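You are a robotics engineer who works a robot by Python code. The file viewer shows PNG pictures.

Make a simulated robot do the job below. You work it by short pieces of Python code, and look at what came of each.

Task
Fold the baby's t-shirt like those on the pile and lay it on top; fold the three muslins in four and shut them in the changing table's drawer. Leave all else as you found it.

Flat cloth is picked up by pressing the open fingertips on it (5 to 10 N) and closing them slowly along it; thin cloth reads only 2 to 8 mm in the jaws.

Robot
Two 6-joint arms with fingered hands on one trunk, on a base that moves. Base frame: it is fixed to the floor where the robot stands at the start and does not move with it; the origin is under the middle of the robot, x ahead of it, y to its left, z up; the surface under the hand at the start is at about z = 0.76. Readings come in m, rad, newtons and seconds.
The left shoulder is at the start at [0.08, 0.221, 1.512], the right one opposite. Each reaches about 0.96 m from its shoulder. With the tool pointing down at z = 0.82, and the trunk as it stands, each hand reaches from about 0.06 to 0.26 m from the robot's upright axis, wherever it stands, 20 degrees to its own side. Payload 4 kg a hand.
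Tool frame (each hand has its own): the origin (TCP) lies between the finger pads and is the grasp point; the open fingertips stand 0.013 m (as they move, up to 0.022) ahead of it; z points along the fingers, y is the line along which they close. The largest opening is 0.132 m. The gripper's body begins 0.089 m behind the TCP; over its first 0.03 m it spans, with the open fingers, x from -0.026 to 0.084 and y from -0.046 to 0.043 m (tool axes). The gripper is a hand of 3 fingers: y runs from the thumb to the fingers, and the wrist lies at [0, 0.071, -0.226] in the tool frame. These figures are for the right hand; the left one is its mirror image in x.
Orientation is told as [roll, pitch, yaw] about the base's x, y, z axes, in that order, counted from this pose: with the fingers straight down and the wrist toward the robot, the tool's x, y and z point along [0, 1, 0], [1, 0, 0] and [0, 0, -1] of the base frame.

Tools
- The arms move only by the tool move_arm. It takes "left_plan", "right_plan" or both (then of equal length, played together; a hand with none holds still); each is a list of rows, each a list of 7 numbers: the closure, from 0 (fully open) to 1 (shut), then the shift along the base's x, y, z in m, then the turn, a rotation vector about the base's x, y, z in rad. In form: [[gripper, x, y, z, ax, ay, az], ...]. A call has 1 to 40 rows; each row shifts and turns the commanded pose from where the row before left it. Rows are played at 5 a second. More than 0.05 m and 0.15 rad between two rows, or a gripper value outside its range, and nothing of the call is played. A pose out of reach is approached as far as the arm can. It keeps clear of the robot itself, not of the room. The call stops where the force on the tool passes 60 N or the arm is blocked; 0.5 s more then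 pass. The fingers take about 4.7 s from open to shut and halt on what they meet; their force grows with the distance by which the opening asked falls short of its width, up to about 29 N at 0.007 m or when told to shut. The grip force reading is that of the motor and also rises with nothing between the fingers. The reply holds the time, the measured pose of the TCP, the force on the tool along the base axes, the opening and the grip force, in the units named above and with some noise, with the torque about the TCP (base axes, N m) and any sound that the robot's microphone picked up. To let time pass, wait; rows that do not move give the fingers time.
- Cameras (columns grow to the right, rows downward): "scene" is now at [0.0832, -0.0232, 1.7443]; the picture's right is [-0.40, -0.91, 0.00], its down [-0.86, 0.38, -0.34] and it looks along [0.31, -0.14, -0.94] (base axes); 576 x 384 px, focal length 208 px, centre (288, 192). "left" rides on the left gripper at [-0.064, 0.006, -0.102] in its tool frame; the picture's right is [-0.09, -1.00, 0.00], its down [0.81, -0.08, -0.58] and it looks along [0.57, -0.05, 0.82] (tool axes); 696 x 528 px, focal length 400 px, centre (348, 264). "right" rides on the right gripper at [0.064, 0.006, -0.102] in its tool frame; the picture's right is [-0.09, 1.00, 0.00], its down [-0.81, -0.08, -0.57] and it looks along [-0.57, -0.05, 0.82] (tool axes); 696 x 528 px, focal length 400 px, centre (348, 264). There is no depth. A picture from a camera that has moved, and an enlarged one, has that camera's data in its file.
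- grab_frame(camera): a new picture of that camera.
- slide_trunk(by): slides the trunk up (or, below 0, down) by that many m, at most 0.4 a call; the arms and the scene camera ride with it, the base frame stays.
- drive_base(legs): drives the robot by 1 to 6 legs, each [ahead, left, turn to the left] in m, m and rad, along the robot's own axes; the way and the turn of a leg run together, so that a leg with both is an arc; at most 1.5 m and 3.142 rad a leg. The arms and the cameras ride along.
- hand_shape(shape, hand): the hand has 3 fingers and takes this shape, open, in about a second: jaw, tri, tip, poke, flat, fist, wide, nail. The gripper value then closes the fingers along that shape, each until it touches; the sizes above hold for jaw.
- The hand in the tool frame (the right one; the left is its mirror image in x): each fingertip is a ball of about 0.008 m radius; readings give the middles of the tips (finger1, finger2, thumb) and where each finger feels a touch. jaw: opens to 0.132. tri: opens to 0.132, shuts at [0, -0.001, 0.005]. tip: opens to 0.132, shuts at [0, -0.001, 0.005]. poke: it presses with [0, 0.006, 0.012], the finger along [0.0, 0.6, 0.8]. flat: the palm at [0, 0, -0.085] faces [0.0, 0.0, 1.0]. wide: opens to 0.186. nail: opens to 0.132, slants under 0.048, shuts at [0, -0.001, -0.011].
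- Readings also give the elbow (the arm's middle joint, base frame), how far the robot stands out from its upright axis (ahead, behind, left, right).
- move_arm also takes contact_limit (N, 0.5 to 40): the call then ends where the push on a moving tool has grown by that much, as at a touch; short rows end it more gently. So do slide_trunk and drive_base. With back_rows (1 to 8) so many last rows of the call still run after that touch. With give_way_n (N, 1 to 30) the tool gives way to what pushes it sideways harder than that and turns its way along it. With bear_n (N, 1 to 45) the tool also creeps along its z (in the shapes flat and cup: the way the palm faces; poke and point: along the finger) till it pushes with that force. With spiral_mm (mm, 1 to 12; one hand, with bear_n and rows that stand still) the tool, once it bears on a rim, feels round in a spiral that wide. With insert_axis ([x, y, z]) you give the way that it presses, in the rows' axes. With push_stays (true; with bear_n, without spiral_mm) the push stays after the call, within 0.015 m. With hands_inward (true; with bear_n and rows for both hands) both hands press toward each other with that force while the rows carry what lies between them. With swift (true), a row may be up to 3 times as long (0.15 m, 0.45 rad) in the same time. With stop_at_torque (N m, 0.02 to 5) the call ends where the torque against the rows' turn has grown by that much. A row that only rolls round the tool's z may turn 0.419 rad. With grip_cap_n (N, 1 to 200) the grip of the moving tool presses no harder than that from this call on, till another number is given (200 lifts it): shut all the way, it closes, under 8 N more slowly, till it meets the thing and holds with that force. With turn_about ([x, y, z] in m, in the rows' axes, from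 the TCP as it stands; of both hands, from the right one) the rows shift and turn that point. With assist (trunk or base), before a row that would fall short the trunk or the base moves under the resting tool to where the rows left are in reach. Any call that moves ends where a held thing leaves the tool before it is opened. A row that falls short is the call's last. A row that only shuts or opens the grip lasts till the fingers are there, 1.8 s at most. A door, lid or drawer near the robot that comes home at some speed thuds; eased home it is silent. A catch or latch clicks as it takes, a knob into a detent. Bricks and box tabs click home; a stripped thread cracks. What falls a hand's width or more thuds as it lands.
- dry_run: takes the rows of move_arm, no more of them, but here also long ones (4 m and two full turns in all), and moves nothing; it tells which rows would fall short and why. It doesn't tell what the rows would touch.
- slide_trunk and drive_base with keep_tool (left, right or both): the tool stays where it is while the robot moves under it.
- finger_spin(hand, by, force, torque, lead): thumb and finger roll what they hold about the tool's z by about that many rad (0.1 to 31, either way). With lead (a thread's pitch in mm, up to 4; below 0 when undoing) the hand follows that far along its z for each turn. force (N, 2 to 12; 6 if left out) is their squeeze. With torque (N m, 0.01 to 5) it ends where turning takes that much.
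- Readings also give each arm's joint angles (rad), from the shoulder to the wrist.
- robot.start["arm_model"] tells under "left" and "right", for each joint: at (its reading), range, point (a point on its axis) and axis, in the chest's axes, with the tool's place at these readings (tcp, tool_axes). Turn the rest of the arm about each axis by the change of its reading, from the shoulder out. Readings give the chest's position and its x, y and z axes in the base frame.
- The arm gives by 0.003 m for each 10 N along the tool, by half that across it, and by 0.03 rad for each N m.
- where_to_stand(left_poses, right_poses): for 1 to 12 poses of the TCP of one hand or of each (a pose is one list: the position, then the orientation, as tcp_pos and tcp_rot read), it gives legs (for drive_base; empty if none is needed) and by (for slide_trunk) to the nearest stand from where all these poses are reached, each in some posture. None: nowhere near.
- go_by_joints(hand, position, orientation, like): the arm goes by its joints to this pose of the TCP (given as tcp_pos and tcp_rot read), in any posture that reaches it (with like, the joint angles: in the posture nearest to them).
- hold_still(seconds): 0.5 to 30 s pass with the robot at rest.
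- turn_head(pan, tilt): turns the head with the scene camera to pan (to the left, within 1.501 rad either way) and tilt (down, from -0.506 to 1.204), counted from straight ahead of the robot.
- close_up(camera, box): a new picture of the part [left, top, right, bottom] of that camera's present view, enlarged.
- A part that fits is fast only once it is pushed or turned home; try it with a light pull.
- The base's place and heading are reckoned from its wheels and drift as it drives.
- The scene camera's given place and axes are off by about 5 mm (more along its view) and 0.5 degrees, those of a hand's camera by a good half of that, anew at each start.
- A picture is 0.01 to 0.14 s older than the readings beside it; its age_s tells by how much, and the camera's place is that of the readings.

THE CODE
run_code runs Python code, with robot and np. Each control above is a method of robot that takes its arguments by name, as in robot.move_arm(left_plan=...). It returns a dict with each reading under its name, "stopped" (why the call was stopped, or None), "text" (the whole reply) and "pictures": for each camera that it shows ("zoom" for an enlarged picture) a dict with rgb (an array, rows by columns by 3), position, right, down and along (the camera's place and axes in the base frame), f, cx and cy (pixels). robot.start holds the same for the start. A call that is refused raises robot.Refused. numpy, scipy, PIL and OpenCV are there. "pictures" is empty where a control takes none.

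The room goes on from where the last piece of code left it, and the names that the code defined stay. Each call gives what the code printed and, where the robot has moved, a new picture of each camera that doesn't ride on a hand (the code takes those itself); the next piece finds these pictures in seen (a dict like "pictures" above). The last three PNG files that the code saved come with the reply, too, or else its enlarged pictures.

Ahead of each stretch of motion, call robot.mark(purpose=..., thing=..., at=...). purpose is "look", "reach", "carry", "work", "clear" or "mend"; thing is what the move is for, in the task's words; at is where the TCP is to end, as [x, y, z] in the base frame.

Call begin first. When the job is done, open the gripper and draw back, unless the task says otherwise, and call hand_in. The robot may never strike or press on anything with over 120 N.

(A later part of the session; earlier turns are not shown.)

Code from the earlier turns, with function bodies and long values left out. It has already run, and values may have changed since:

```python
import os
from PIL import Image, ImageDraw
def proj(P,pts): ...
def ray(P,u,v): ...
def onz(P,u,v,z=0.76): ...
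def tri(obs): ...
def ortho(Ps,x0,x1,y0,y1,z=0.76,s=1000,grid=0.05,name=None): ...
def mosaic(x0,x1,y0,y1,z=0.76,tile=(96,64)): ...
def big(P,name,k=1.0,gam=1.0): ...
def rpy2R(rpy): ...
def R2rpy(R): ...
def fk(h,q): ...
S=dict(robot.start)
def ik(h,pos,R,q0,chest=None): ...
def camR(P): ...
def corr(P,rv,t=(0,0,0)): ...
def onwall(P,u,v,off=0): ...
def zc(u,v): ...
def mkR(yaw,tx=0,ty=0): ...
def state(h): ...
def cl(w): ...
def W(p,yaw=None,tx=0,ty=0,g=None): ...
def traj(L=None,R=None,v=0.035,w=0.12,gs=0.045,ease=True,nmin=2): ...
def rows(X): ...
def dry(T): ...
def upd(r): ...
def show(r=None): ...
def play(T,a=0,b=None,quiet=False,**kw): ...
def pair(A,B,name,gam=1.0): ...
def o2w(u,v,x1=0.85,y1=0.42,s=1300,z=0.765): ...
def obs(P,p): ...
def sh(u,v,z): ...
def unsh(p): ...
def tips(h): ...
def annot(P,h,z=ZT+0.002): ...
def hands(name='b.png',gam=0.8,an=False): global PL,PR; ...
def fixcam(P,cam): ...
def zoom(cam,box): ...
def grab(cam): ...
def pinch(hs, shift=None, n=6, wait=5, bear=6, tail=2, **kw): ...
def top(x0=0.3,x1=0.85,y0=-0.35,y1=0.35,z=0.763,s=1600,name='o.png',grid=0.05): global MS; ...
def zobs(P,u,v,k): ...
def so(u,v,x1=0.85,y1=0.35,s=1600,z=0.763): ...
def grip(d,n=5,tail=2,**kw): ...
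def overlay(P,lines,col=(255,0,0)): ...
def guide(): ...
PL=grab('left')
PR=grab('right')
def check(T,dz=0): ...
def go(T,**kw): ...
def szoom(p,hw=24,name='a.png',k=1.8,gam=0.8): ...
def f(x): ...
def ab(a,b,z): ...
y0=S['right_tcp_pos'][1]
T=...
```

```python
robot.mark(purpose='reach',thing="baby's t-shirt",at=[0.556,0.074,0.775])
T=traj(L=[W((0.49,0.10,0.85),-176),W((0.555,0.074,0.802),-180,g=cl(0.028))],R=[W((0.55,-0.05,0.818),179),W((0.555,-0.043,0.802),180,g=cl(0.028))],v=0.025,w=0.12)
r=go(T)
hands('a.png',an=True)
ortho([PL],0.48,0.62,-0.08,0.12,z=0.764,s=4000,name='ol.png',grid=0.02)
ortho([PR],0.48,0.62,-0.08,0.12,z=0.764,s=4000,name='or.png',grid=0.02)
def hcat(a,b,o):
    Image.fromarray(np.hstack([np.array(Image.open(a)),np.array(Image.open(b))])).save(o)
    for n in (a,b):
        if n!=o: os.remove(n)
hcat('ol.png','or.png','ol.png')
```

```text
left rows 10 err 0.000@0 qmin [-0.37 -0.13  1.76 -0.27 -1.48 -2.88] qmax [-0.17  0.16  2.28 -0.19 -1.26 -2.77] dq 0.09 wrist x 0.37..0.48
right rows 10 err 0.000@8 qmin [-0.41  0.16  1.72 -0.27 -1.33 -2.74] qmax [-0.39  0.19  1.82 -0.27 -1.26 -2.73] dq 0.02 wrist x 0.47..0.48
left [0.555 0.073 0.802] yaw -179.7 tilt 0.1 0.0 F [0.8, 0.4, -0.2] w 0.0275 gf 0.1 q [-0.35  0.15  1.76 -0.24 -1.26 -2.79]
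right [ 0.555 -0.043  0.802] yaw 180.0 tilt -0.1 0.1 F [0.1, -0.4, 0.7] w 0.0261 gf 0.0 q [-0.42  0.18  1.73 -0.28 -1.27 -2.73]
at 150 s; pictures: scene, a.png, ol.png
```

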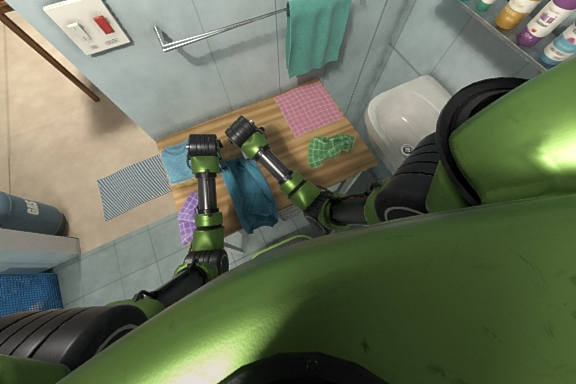

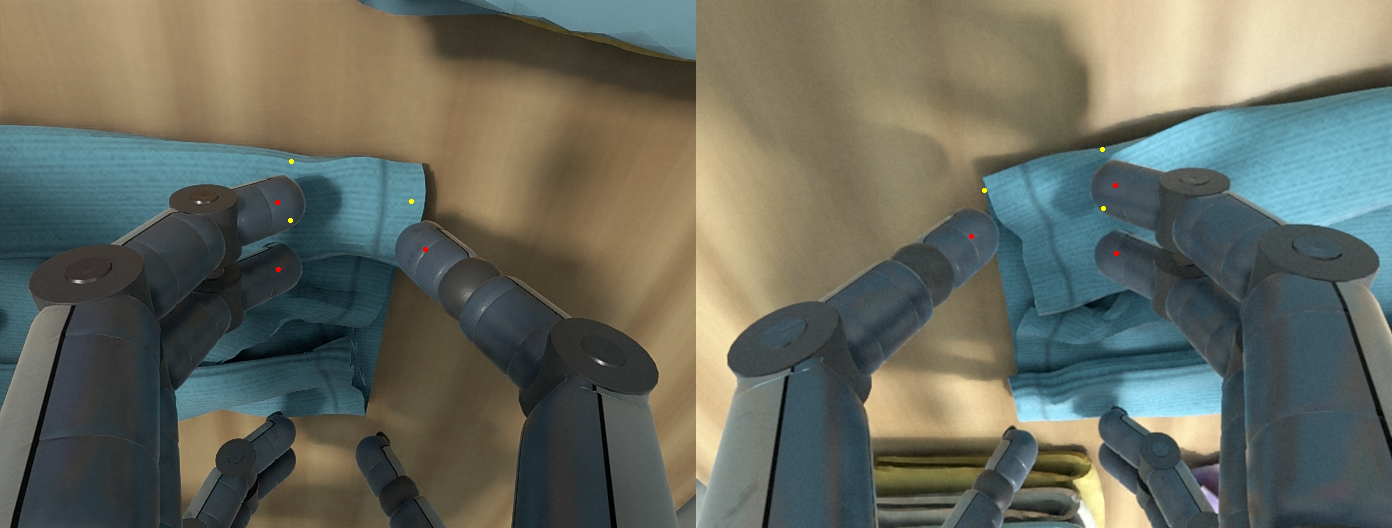

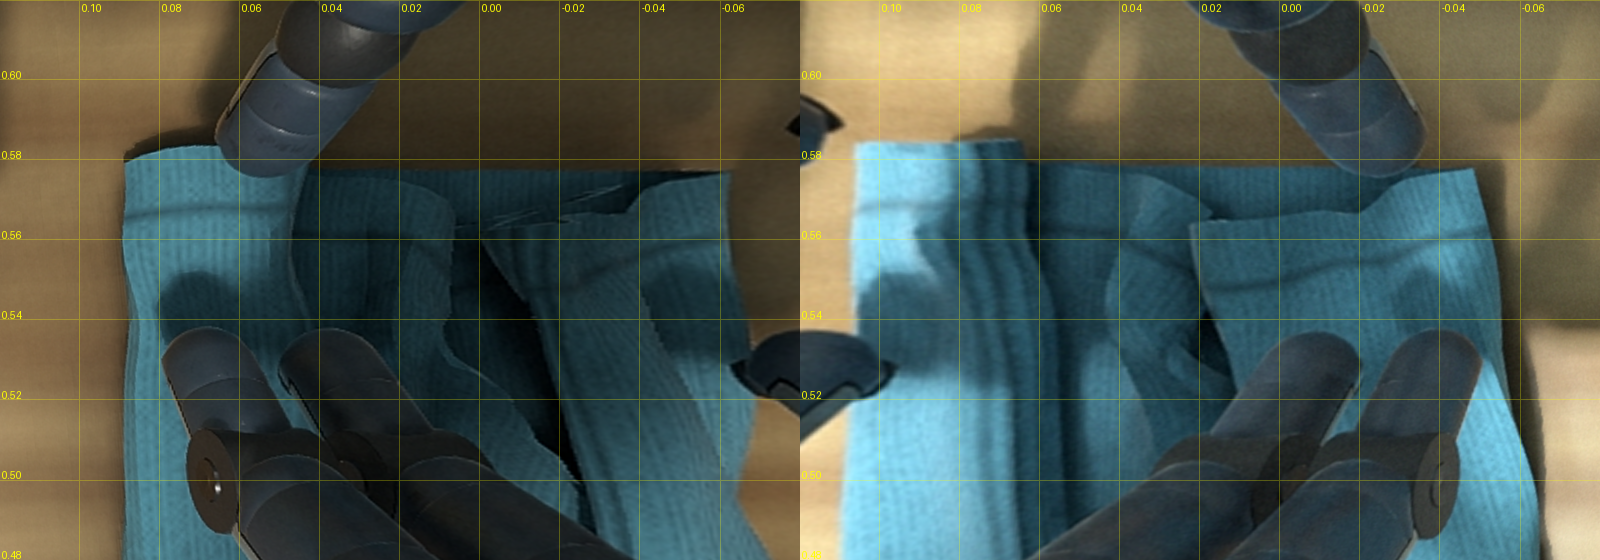

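```python
T=traj(L=[W((0.561,0.076,0.788),-180,g=cl(0.032))],R=[W((0.559,-0.037,0.788),180,g=cl(0.032))],v=0.015)
r=go(T,quiet=True)
r=pinch(['left','right'],shift={'left':(-0.016,0),'right':(-0.016,0)},n=7,wait=6,tail=1)
robot.mark(purpose='work',thing="baby's t-shirt",at=[0.285,0.074,0.795])
T=traj(L=[W((0.545,0.076,0.795)),W((0.528,0.076,0.835),ty=-3)],R=[W((0.543,-0.038,0.795)),W((0.527,-0.039,0.835),ty=-3)],v=0.02)
r=go(T)
hands('a.png')
big(zoom('left',[230,340,450,528]),'b.png',1.2,0.6)
big(zoom('right',[290,330,510,528]),'c.png',1.2,0.6);hcat('b.png','c.png','b.png')
```

```text
left rows 4 err 0.000@4 qmin [-0.35  0.16  1.71 -0.24 -1.26 -2.79] qmax [-0.34  0.16  1.76 -0.23 -1.21 -2.79] dq 0.02 wrist x 0.48..0.49
right rows 4 err 0.000@4 qmin [-0.42  0.19  1.67 -0.28 -1.27 -2.73] qmax [-0.41  0.19  1.72 -0.27 -1.22 -2.71] dq 0.02 wrist x 0.49..0.49
left [0.546 0.076 0.774] yaw -180.3 tilt 0.1 -0.2 F [2.4, 0.0, 6.4] w 0.0139 gf 29.2 q [-0.35  0.11  1.73 -0.24 -1.18 -2.78]
right [ 0.544 -0.037  0.773] yaw 180.0 tilt -0.0 -0.2 F [1.4, -0.7, 4.2] w 0.0116 gf 28.7 q [-0.44  0.15  1.69 -0.3  -1.2  -2.69]
left rows 6 err 0.000@4 qmin [-0.38  0.09  1.72 -0.26 -1.31 -2.8 ] qmax [-0.35  0.13  1.93 -0.23 -1.18 -2.78] dq 0.06 wrist x 0.45..0.48
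right rows 6 err 0.000@4 qmin [-0.46  0.12  1.68 -0.32 -1.33 -2.72] qmax [-0.43  0.16  1.89 -0.29 -1.19 -2.69] dq 0.06 wrist x 0.44..0.47
left [0.527 0.076 0.832] yaw -180.3 tilt -0.1 -2.5 F [1.0, 0.5, -0.4] w 0.0128 gf 28.5 q [-0.38  0.08  1.94 -0.26 -1.32 -2.8 ]
right [ 0.526 -0.039  0.832] yaw 180.0 tilt -0.1 -2.6 F [0.0, -0.3, -0.7] w 0.0084 gf 28.9 q [-0.46  0.12  1.89 -0.32 -1.33 -2.71]
at 157 s; pictures: scene, a.png, b.png
```

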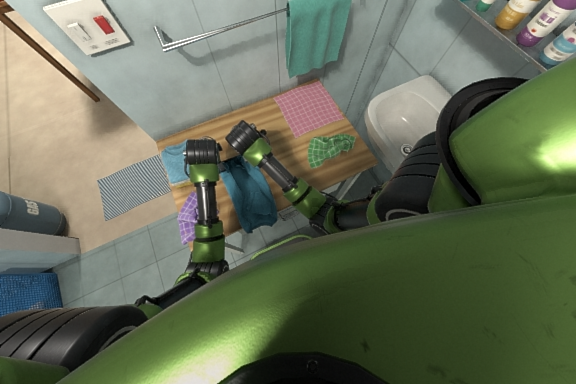

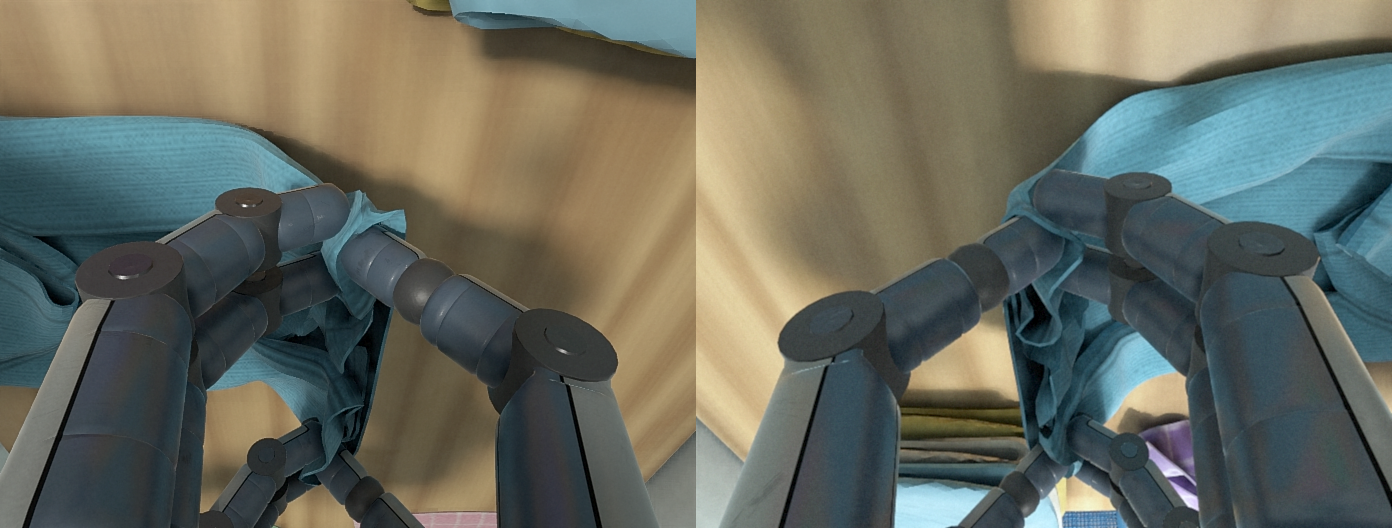

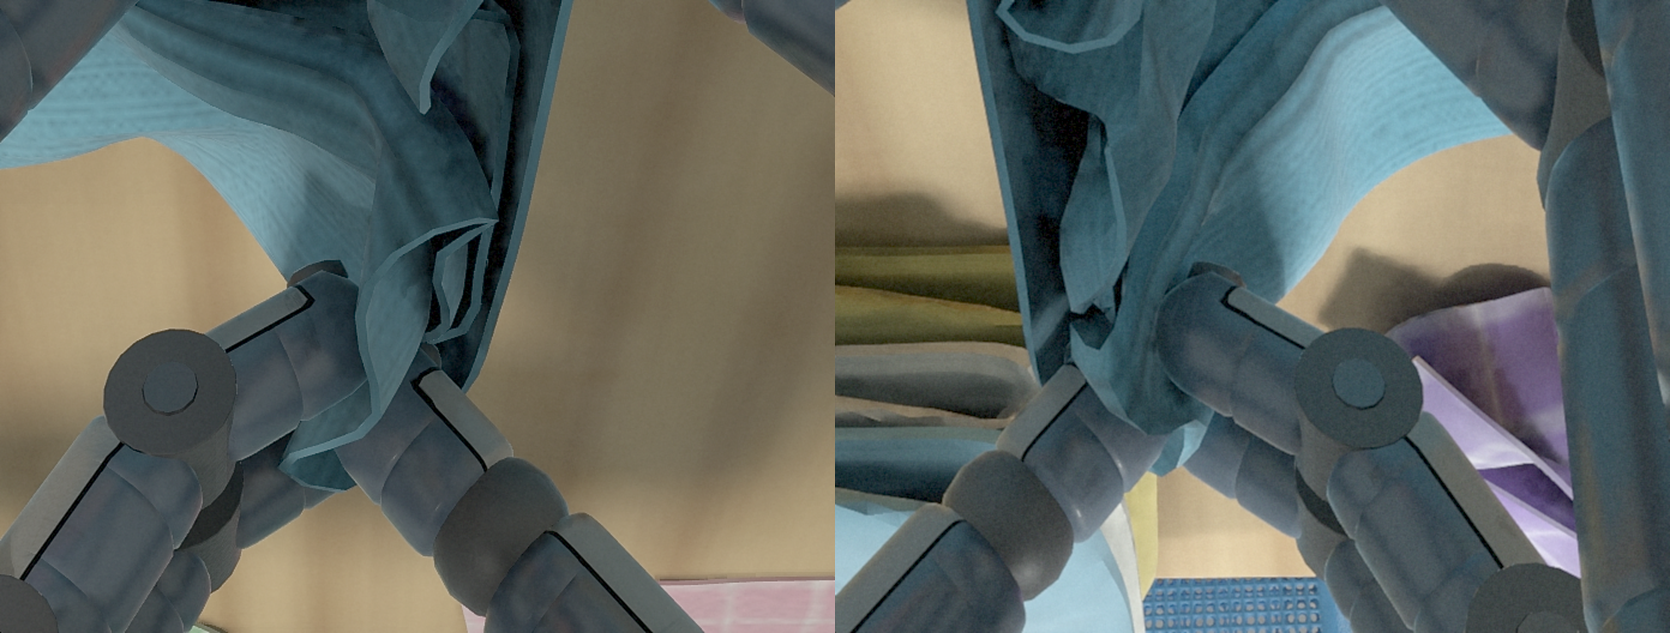

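```python
T=traj(L=[W((0.50,0.075,0.85),ty=-8)],R=[W((0.50,-0.040,0.85),ty=-8)],v=0.02)
r=go(T,quiet=True);t0=S['clock']
r=robot.drive_base(legs=[[-0.20,0,0]]);upd(r);show(r);print(S['clock']-t0,S['robot x, y, heading'],S['chest position'],S['chest axes'])
hands('a.png');top(0.15,0.72,-0.2,0.32)
```

```text
left rows 4 err 0.000@3 qmin [-0.43 -0.02  1.93 -0.32 -1.31 -2.8 ] qmax [-0.38  0.08  2.08 -0.25 -1.28 -2.75] dq 0.05 wrist x 0.40..0.45
right rows 4 err 0.000@0 qmin [-0.51  0.02  1.89 -0.39 -1.33 -2.71] qmax [-0.46  0.12  2.03 -0.32 -1.31 -2.67] dq 0.05 wrist x 0.40..0.45
left [0.296 0.073 0.85 ] yaw -180.5 tilt 0.0 -8.3 F [0.5, -0.4, -0.1] w 0.0128 gf 28.8 q [-0.43 -0.02  2.08 -0.33 -1.28 -2.75]
right [ 0.296 -0.041  0.851] yaw 179.8 tilt 0.1 -8.5 F [-0.3, -0.3, -0.4] w 0.0084 gf 28.9 q [-0.52  0.02  2.04 -0.4  -1.3  -2.66]
2.1999999999999886 [-0.2007, 0.0021, -0.001] [-0.2034, -0.0002, 1.3122] [[1.0, -0.0034, -0.0004], [0.0034, 1.0, 0.0], [0.0004, 0.0, 1.0]]
at 161 s; pictures: scene, a.png, o.png
```

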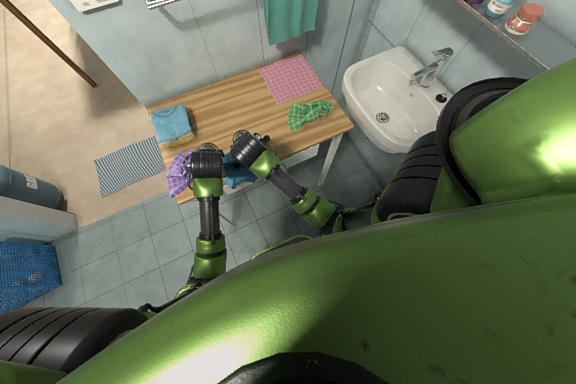

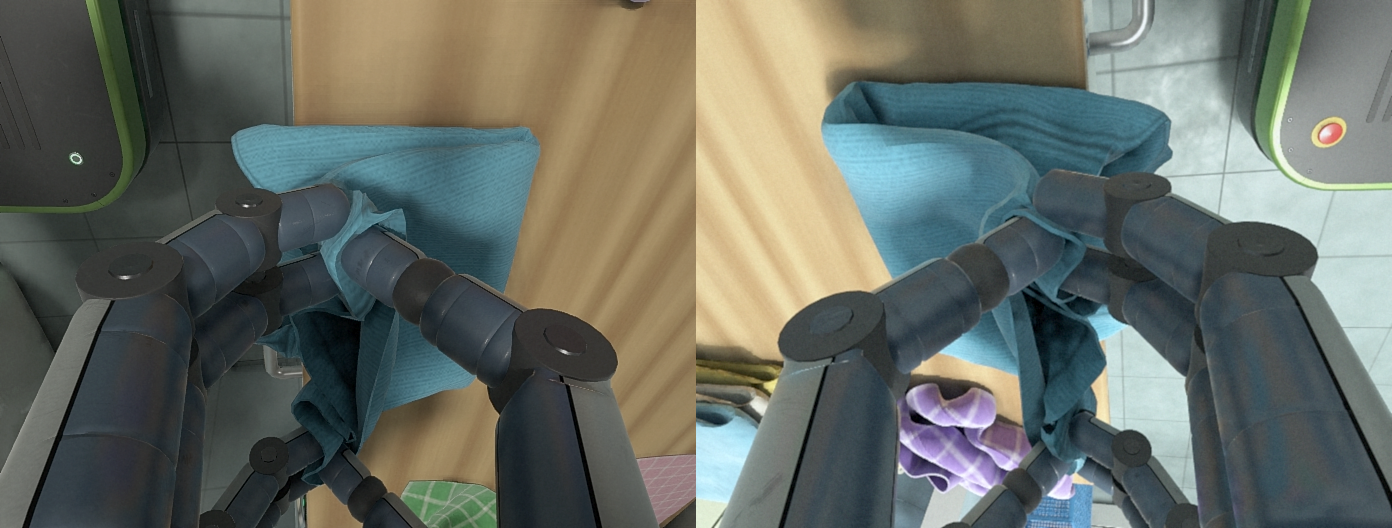

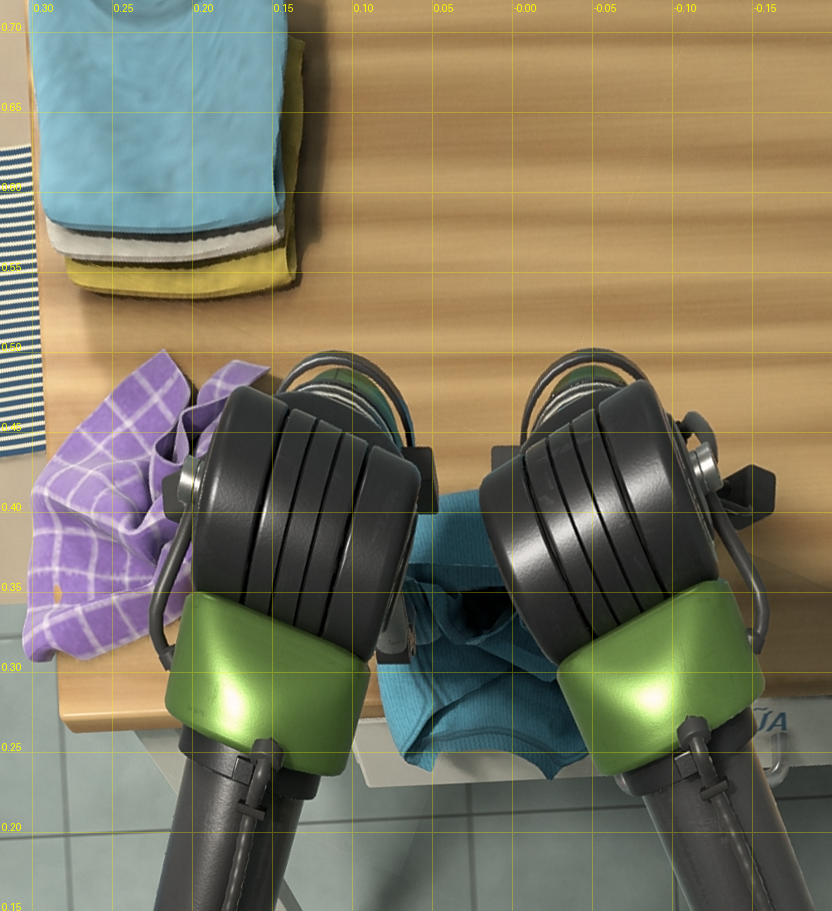

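```python
Tt=traj(L=[W((0.275,0.074,0.82),ty=-25),W((0.263,0.074,0.792),ty=-42),W((0.235,0.074,0.78),ty=-60),W((0.235,0.074,0.76),ty=-72),W((0.268,0.074,0.765),ty=-68)],R=[W((0.275,-0.041,0.82),ty=-25),W((0.263,-0.041,0.792),ty=-42),W((0.235,-0.041,0.78),ty=-60),W((0.235,-0.041,0.76),ty=-72),W((0.268,-0.041,0.765),ty=-68)],v=0.02,w=0.08)
check(Tt);dry(Tt)
```

```text
left rows 18 err 0.000@3 qmin [-0.87 -0.45  1.48 -2.28 -1.28 -2.75] qmax [-0.43 -0.02  2.11 -0.33 -0.68 -0.83] dq 0.21 wrist x -0.00..0.19
right rows 18 err 0.000@4 qmin [-0.97 -0.38  1.43 -2.21 -1.3  -2.67] qmax [-0.52  0.02  2.06 -0.39 -0.78 -0.9 ] dq 0.18 wrist x -0.00..0.19
every row is in reach
left fingertips at the last pose, as now bent (base frame): [[0.268, 0.086, 0.755], [0.268, 0.062, 0.756], [0.27, 0.074, 0.771]]
right fingertips at the last pose, as now bent (base frame): [[0.268, -0.053, 0.758], [0.268, -0.029, 0.757], [0.268, -0.041, 0.768]]
at 161 s; pictures: scene
```

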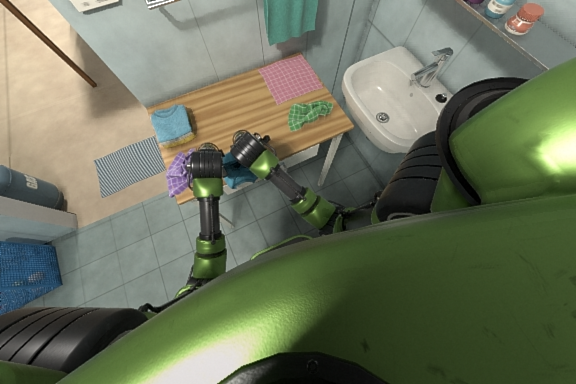

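```python
T=traj(L=[W((0.277,0.073,0.822),ty=-26),W((0.264,0.073,0.792),ty=-45)],R=[W((0.277,-0.041,0.822),ty=-26),W((0.264,-0.041,0.792),ty=-45)],v=0.016,w=0.08)
r=go(T)
hands('a.png');top(0.15,0.55,-0.2,0.25,s=2200)
```

```text
left rows 11 err 0.000@4 qmin [-0.69 -0.39  1.93 -1.47 -1.28 -2.75] qmax [-0.43 -0.02  2.11 -0.33 -0.68 -1.63] dq 0.19 wrist x 0.05..0.19
right rows 11 err 0.000@5 qmin [-0.79 -0.33  1.89 -1.46 -1.3  -2.67] qmax [-0.52  0.02  2.06 -0.39 -0.78 -1.63] dq 0.16 wrist x 0.05..0.19
left [0.265 0.073 0.792] yaw -180.3 tilt 0.0 -45.1 F [-0.2, -0.9, 0.6] w 0.0125 gf 29.1 q [-0.69 -0.4   1.93 -1.48 -0.69 -1.62]
right [ 0.265 -0.042  0.792] yaw 179.8 tilt 0.1 -45.0 F [-1.3, -1.4, 0.8] w 0.0078 gf 29.1 q [-0.79 -0.34  1.89 -1.47 -0.79 -1.63]
at 165 s; pictures: scene, a.png, o.png
```

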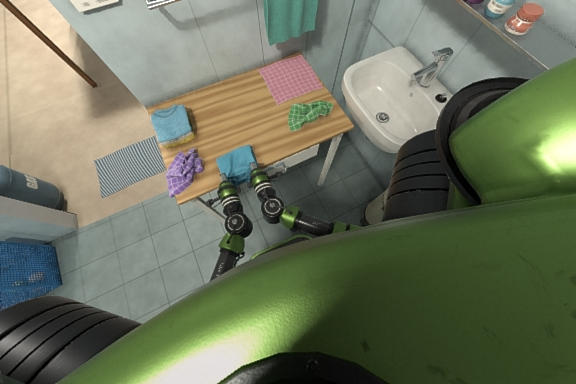

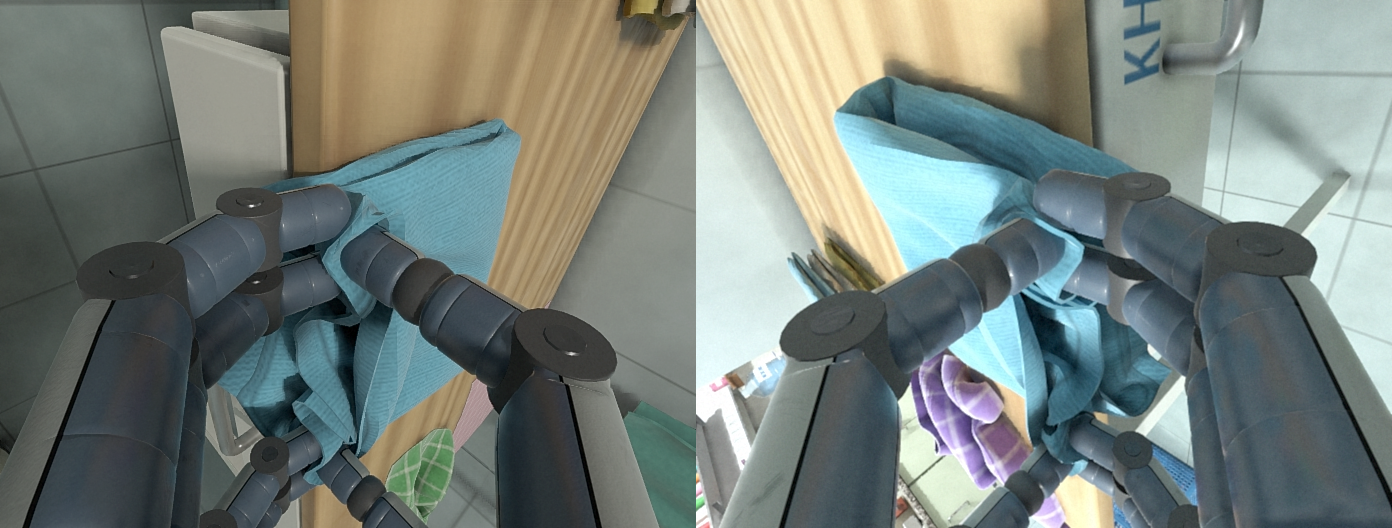

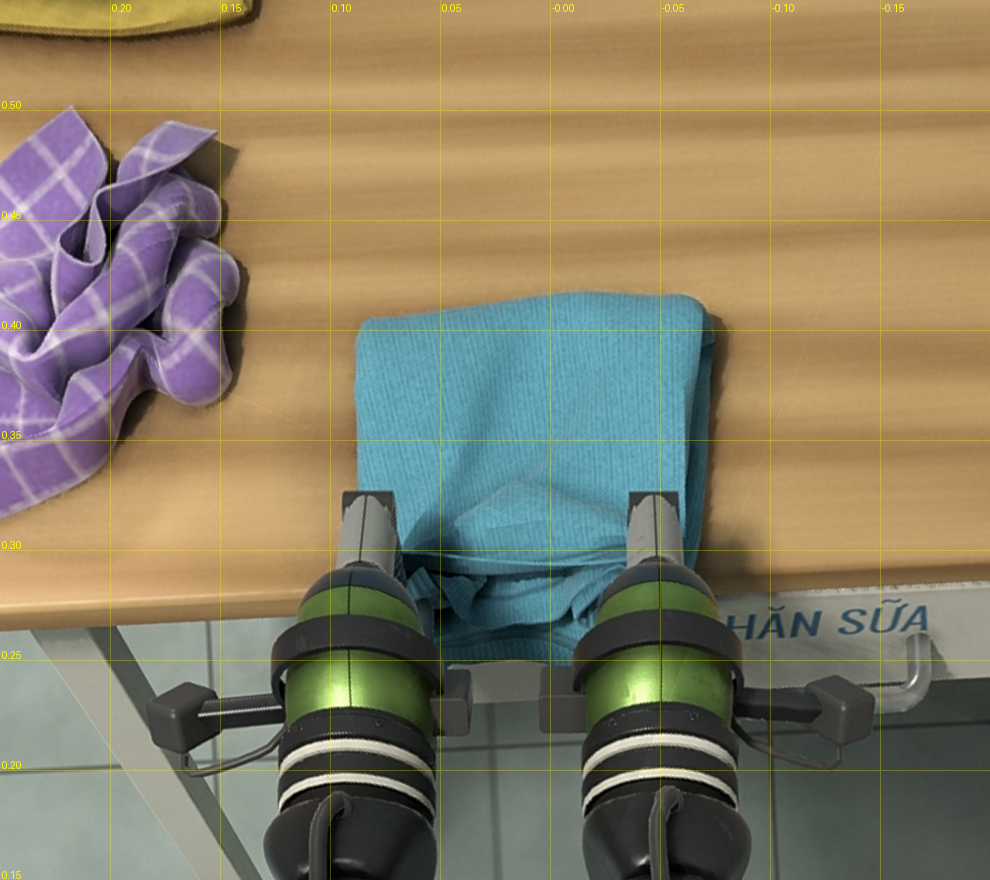

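```python
T=traj(L=[W((0.261,0.073,0.783),ty=-52)],R=[W((0.261,-0.041,0.783),ty=-52)],v=0.01,w=0.06)
r=go(T,quiet=True)
r=grip({'left':cl(0.02),'right':cl(0.02)},n=1,tail=0)
robot.mark(purpose='reach',thing="baby's t-shirt",at=[0.265,0.073,0.765])
T=traj(L=[W((0.24,0.073,0.787),ty=-58,g=cl(0.028)),W((0.218,0.073,0.775),ty=-66,g=cl(0.045)),W((0.218,0.073,0.758),ty=-72,g=cl(0.06))],
       R=[W((0.24,-0.041,0.787),ty=-58,g=cl(0.028)),W((0.218,-0.041,0.775),ty=-66,g=cl(0.045)),W((0.218,-0.041,0.758),ty=-72,g=cl(0.06))],v=0.015,w=0.08)
dry(T)
r=go(T)
hands('a.png');top(0.15,0.55,-0.2,0.25,s=2200)
```

```text
left rows 5 err 0.000@3 qmin [-0.73 -0.4   1.83 -1.78 -0.75 -1.62] qmax [-0.69 -0.39  1.93 -1.48 -0.69 -1.33] dq 0.09 wrist x 0.04..0.05
right rows 5 err 0.000@3 qmin [-0.83 -0.34  1.79 -1.73 -0.84 -1.63] qmax [-0.78 -0.33  1.89 -1.46 -0.78 -1.37] dq 0.08 wrist x 0.04..0.06
left [0.261 0.074 0.783] yaw -180.2 tilt 0.1 -52.0 F [0.4, -1.2, 0.8] w 0.0194 gf 0.0 q [-0.73 -0.41  1.83 -1.78 -0.75 -1.32]
right [ 0.261 -0.041  0.783] yaw 180.0 tilt -0.1 -51.8 F [-0.8, -2.2, 1.5] w 0.0188 gf 0.1 q [-0.84 -0.34  1.79 -1.72 -0.85 -1.38]
every row is in reach
left fingertips at the last pose, as now bent (base frame): [[0.218, 0.085, 0.739], [0.217, 0.061, 0.739], [0.228, 0.072, 0.775]]
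right fingertips at the last pose, as now bent (base frame): [[0.218, -0.053, 0.739], [0.218, -0.029, 0.739], [0.227, -0.041, 0.775]]
left rows 9 err 0.000@2 qmin [-0.94 -0.45  1.48 -2.23 -1.25 -1.33] qmax [-0.73 -0.38  1.83 -1.78 -0.75 -0.87] dq 0.09 wrist x -0.02..0.04
right rows 9 err 0.000@2 qmin [-1.03 -0.38  1.44 -2.17 -1.3  -1.38] qmax [-0.83 -0.32  1.79 -1.72 -0.84 -0.93] dq 0.08 wrist x -0.02..0.04
left [0.218 0.073 0.758] yaw -180.4 tilt -0.0 -72.0 F [0.2, -1.2, 1.3] w 0.0589 gf 0.0 q [-0.95 -0.39  1.48 -2.23 -1.26 -0.87]
right [ 0.218 -0.041  0.758] yaw 179.9 tilt -0.1 -72.1 F [-1.5, -3.3, 2.0] w 0.0589 gf 0.1 q [-1.04 -0.32  1.44 -2.17 -1.31 -0.93]
at 170 s; pictures: scene, a.png, o.png
```

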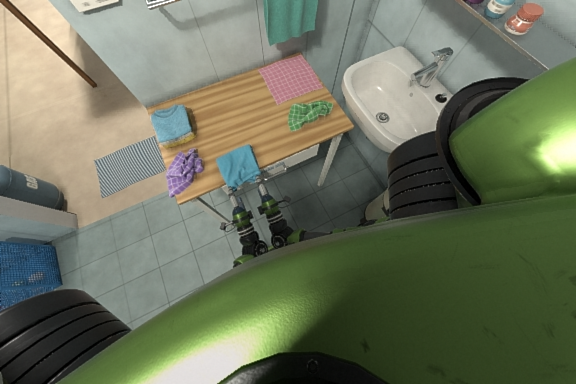

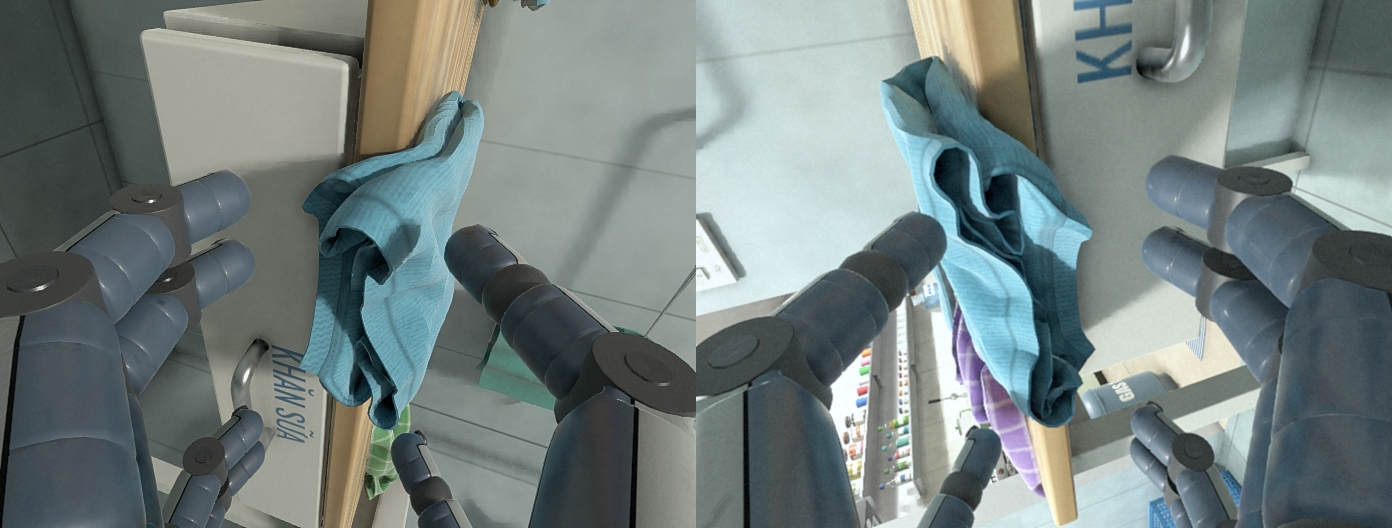

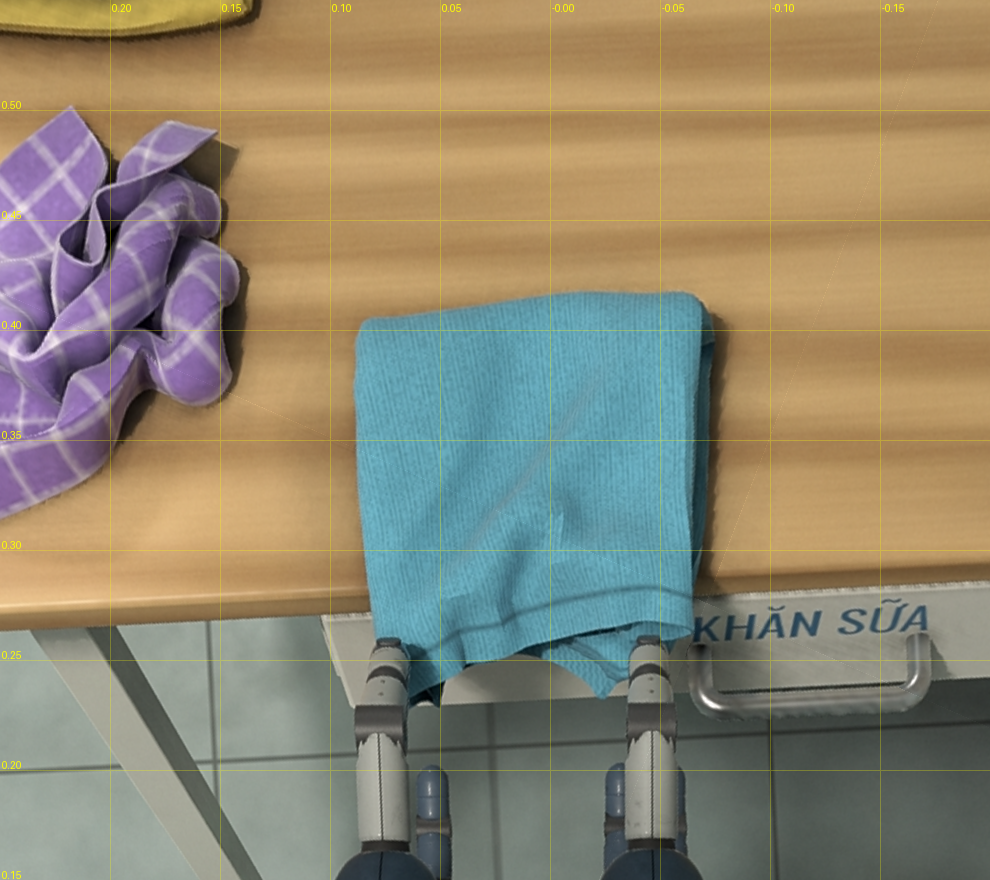

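```python
for nm,a,b in [('collarL',(303,207),(396,345)),('collarR',(303,368),(397,236)),('hemL',(322,240),(372,405)),('hemR',(388,428),(240,150)),('handle post',(258,345),(455,62))]:
    print(nm,tri([(PL,*a),(PR,*b)]))
print(tips('left'),tips('right'))
big(zoom('left',[270,120,490,320]),'b.png',1.2,0.8)
big(zoom('right',[200,100,420,300]),'c.png',1.2,0.8);hcat('b.png','c.png','b.png')
```

```text
collarL (array([0.26 , 0.061, 0.726]), [np.float64(0.0015791280385767988), np.float64(0.0015791280385767982)])
collarR (array([ 0.245, -0.02 ,  0.733]), [np.float64(0.00046762546757825053), np.float64(0.00046762546757856874)])
hemL (array([0.232, 0.066, 0.748]), [np.float64(0.004441710283058617), np.float64(0.004441710283058426)])
hemR (array([ 0.256, -0.061,  0.782]), [np.float64(0.0016994468964336466), np.float64(0.0016994468964335332)])
handle post (array([ 0.292, -0.071,  0.681]), [np.float64(0.0006448599559443453), np.float64(0.0006448599559443212)])
[[0.212 0.085 0.72 ]
 [0.211 0.061 0.722]
 [0.235 0.072 0.794]] [[ 0.212 -0.053  0.721]
 [ 0.212 -0.028  0.72 ]
 [ 0.233 -0.041  0.794]]
at 170 s; pictures: b.png
```

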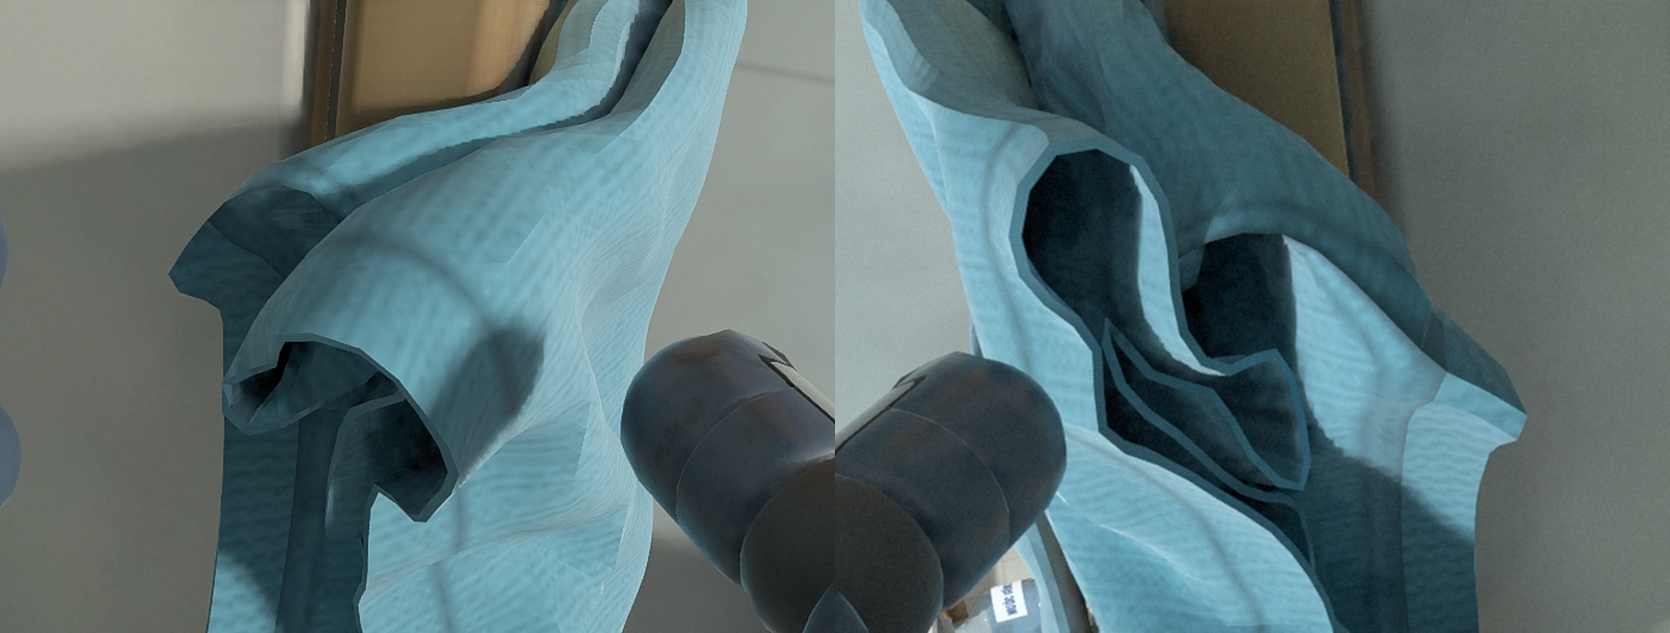

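```python
T=traj(L=[W((0.228,0.072,0.752),ty=-78,g=cl(0.07)),W((0.268,0.071,0.753),ty=-80,g=cl(0.07))],
       R=[W((0.23,-0.042,0.758),ty=-78,g=cl(0.07)),W((0.274,-0.043,0.759),ty=-80,g=cl(0.07))],v=0.012,w=0.06)
dry(T)
r=go(T);print(tips('left'),tips('right'))
hands('a.png')
```

```text
every row is in reach
left fingertips at the last pose, as now bent (base frame): [[0.267, 0.083, 0.714], [0.266, 0.059, 0.715], [0.28, 0.071, 0.79]]
right fingertips at the last pose, as now bent (base frame): [[0.274, -0.055, 0.72], [0.274, -0.031, 0.72], [0.285, -0.043, 0.797]]
left rows 8 err 0.000@2 qmin [-0.94 -0.38  1.24 -2.48 -1.35 -0.87] qmax [-0.75 -0.23  1.48 -2.23 -1.25 -0.65] dq 0.07 wrist x -0.02..0.03
right rows 8 err 0.000@2 qmin [-1.04 -0.32  1.21 -2.43 -1.38 -0.93] qmax [-0.82 -0.18  1.43 -2.17 -1.31 -0.7 ] dq 0.06 wrist x -0.02..0.04
left [0.268 0.071 0.752] yaw -180.4 tilt 0.0 -79.6 F [-0.3, -1.4, 1.9] w 0.0702 gf 0.0 q [-0.76 -0.24  1.25 -2.48 -1.3  -0.65]
right [ 0.274 -0.043  0.759] yaw 179.6 tilt -0.1 -80.3 F [-2.6, -3.3, 1.8] w 0.0702 gf 0.1 q [-0.83 -0.18  1.21 -2.42 -1.33 -0.7 ]
[[0.266 0.083 0.709]
 [0.265 0.059 0.709]
 [0.281 0.071 0.794]] [[ 0.273 -0.055  0.716]
 [ 0.273 -0.031  0.716]
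 [ 0.285 -0.043  0.802]]
at 172 s; pictures: scene, a.png
```

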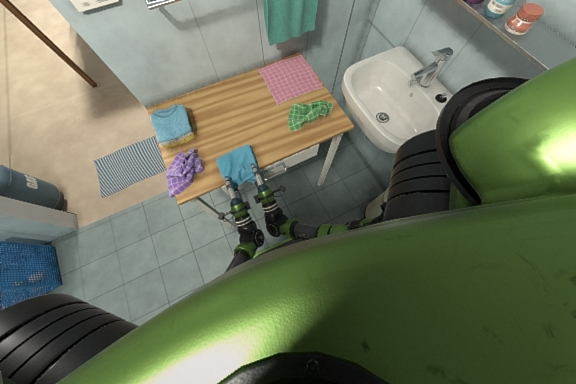

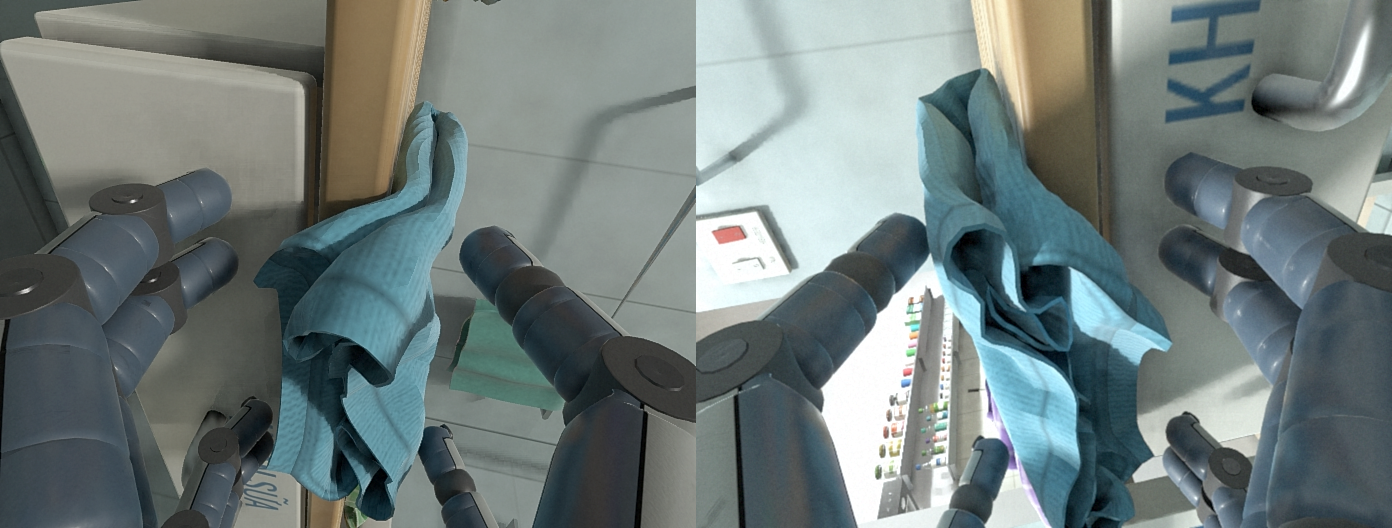

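```python
T=traj(L=[W((0.268,0.071,0.760),ty=-80,g=cl(0.04)),W((0.266,0.071,0.769),ty=-80,g=1.0)],
       R=[W((0.274,-0.043,0.765),ty=-80,g=cl(0.04)),W((0.272,-0.043,0.772),ty=-80,g=1.0)],gs=0.04,ease=False)
r=go(T,quiet=True)
r=grip({'left':1.0,'right':1.0},n=1,tail=0)
hands('a.png')
big(zoom('left',[230,340,450,528]),'b.png',1.2,0.7)
big(zoom('right',[290,330,510,528]),'c.png',1.2,0.7);hcat('b.png','c.png','b.png')
```

```text
left rows 14 err 0.000@6 qmin [-0.76 -0.27  1.24 -2.48 -1.3  -0.69] qmax [-0.75 -0.24  1.32 -2.47 -1.27 -0.65] dq 0.01 wrist x 0.03..0.03
right rows 14 err 0.000@0 qmin [-0.83 -0.21  1.21 -2.43 -1.33 -0.74] qmax [-0.82 -0.18  1.28 -2.41 -1.29 -0.7 ] dq 0.01 wrist x 0.04..0.04
left [0.266 0.071 0.769] yaw -180.2 tilt -0.0 -80.1 F [0.3, -2.0, 1.7] w 0.0142 gf 28.9 q [-0.76 -0.27  1.32 -2.47 -1.27 -0.68]
right [ 0.272 -0.043  0.771] yaw 179.7 tilt -0.0 -80.2 F [-1.7, -3.1, 1.2] w 0.0125 gf 29.6 q [-0.84 -0.21  1.28 -2.41 -1.3  -0.74]
at 179 s; pictures: scene, a.png, b.png
```

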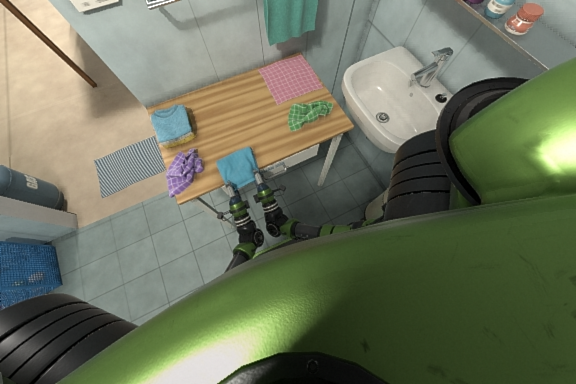

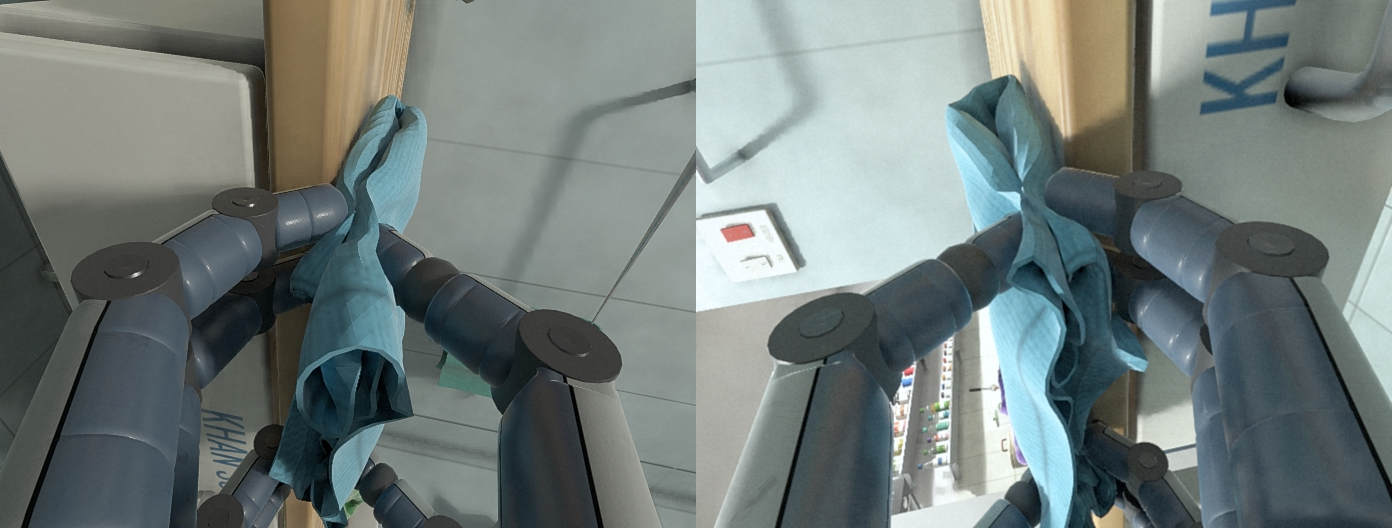

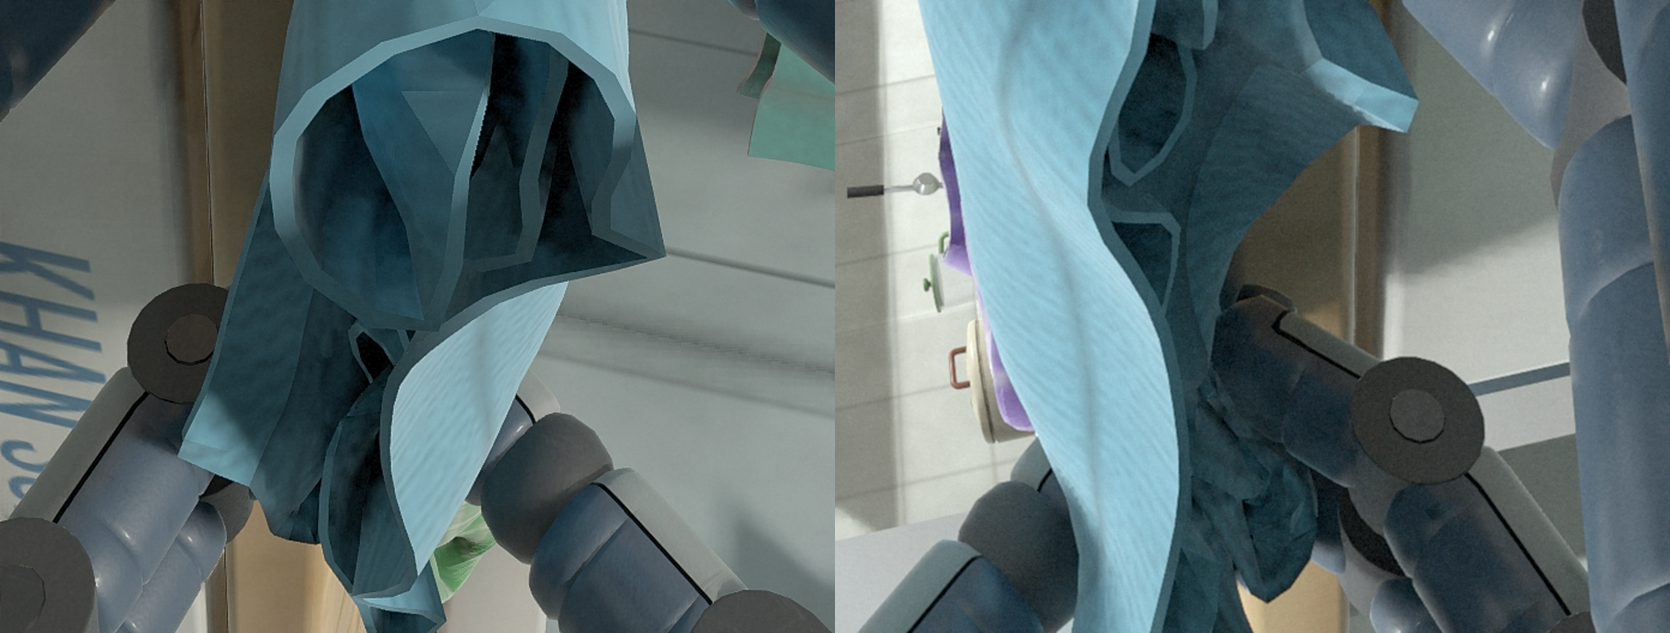

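```python
robot.mark(purpose='carry',thing="baby's t-shirt",at=[0.68,0.271,0.84])
T=traj(L=[W((0.275,0.071,0.81),ty=-66),W((0.315,0.071,0.875),ty=-42),W((0.35,0.08,0.935),ty=-18),W((0.355,0.141,0.99),ty=-5)],
       R=[W((0.281,-0.044,0.812),ty=-66),W((0.321,-0.045,0.876),ty=-42),W((0.356,-0.037,0.935),ty=-18),W((0.361,0.024,0.99),ty=-5)],v=0.022,w=0.09)
dry(T)
r=go(T)
hands('a.png');Z=szoom([0.36,0.08,0.9],50,'b.png')
```

```text
every row is in reach
left fingertips at the last pose, as now bent (base frame): [[0.346, 0.153, 0.986], [0.344, 0.129, 0.986], [0.363, 0.14, 0.991]]
right fingertips at the last pose, as now bent (base frame): [[0.353, 0.012, 0.987], [0.352, 0.036, 0.987], [0.368, 0.024, 0.991]]
left rows 18 err 0.004@18 qmin [-0.76 -0.38  1.32 -2.47 -1.68 -3.  ] qmax [-0.2   0.31  2.16 -0.15 -0.63 -0.68] dq 0.30 wrist x 0.03..0.26
right rows 18 err 0.000@13 qmin [-0.83 -0.32  1.28 -2.42 -1.65 -2.77] qmax [-0.49  0.45  2.1  -0.38 -0.7  -0.73] dq 0.26 wrist x 0.04..0.27
Traceback (most recent call last):
  File "code69", line 6, in <module>
    r=go(T)
  File "code34", line 15, in go
    if not check(T): raise RuntimeError('out of reach')
                     ^^^^^^^^^^^^^^^^^^^^^^^^^^^^^^^^^^
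RuntimeError: out of reach
at 179 s; pictures: scene
```

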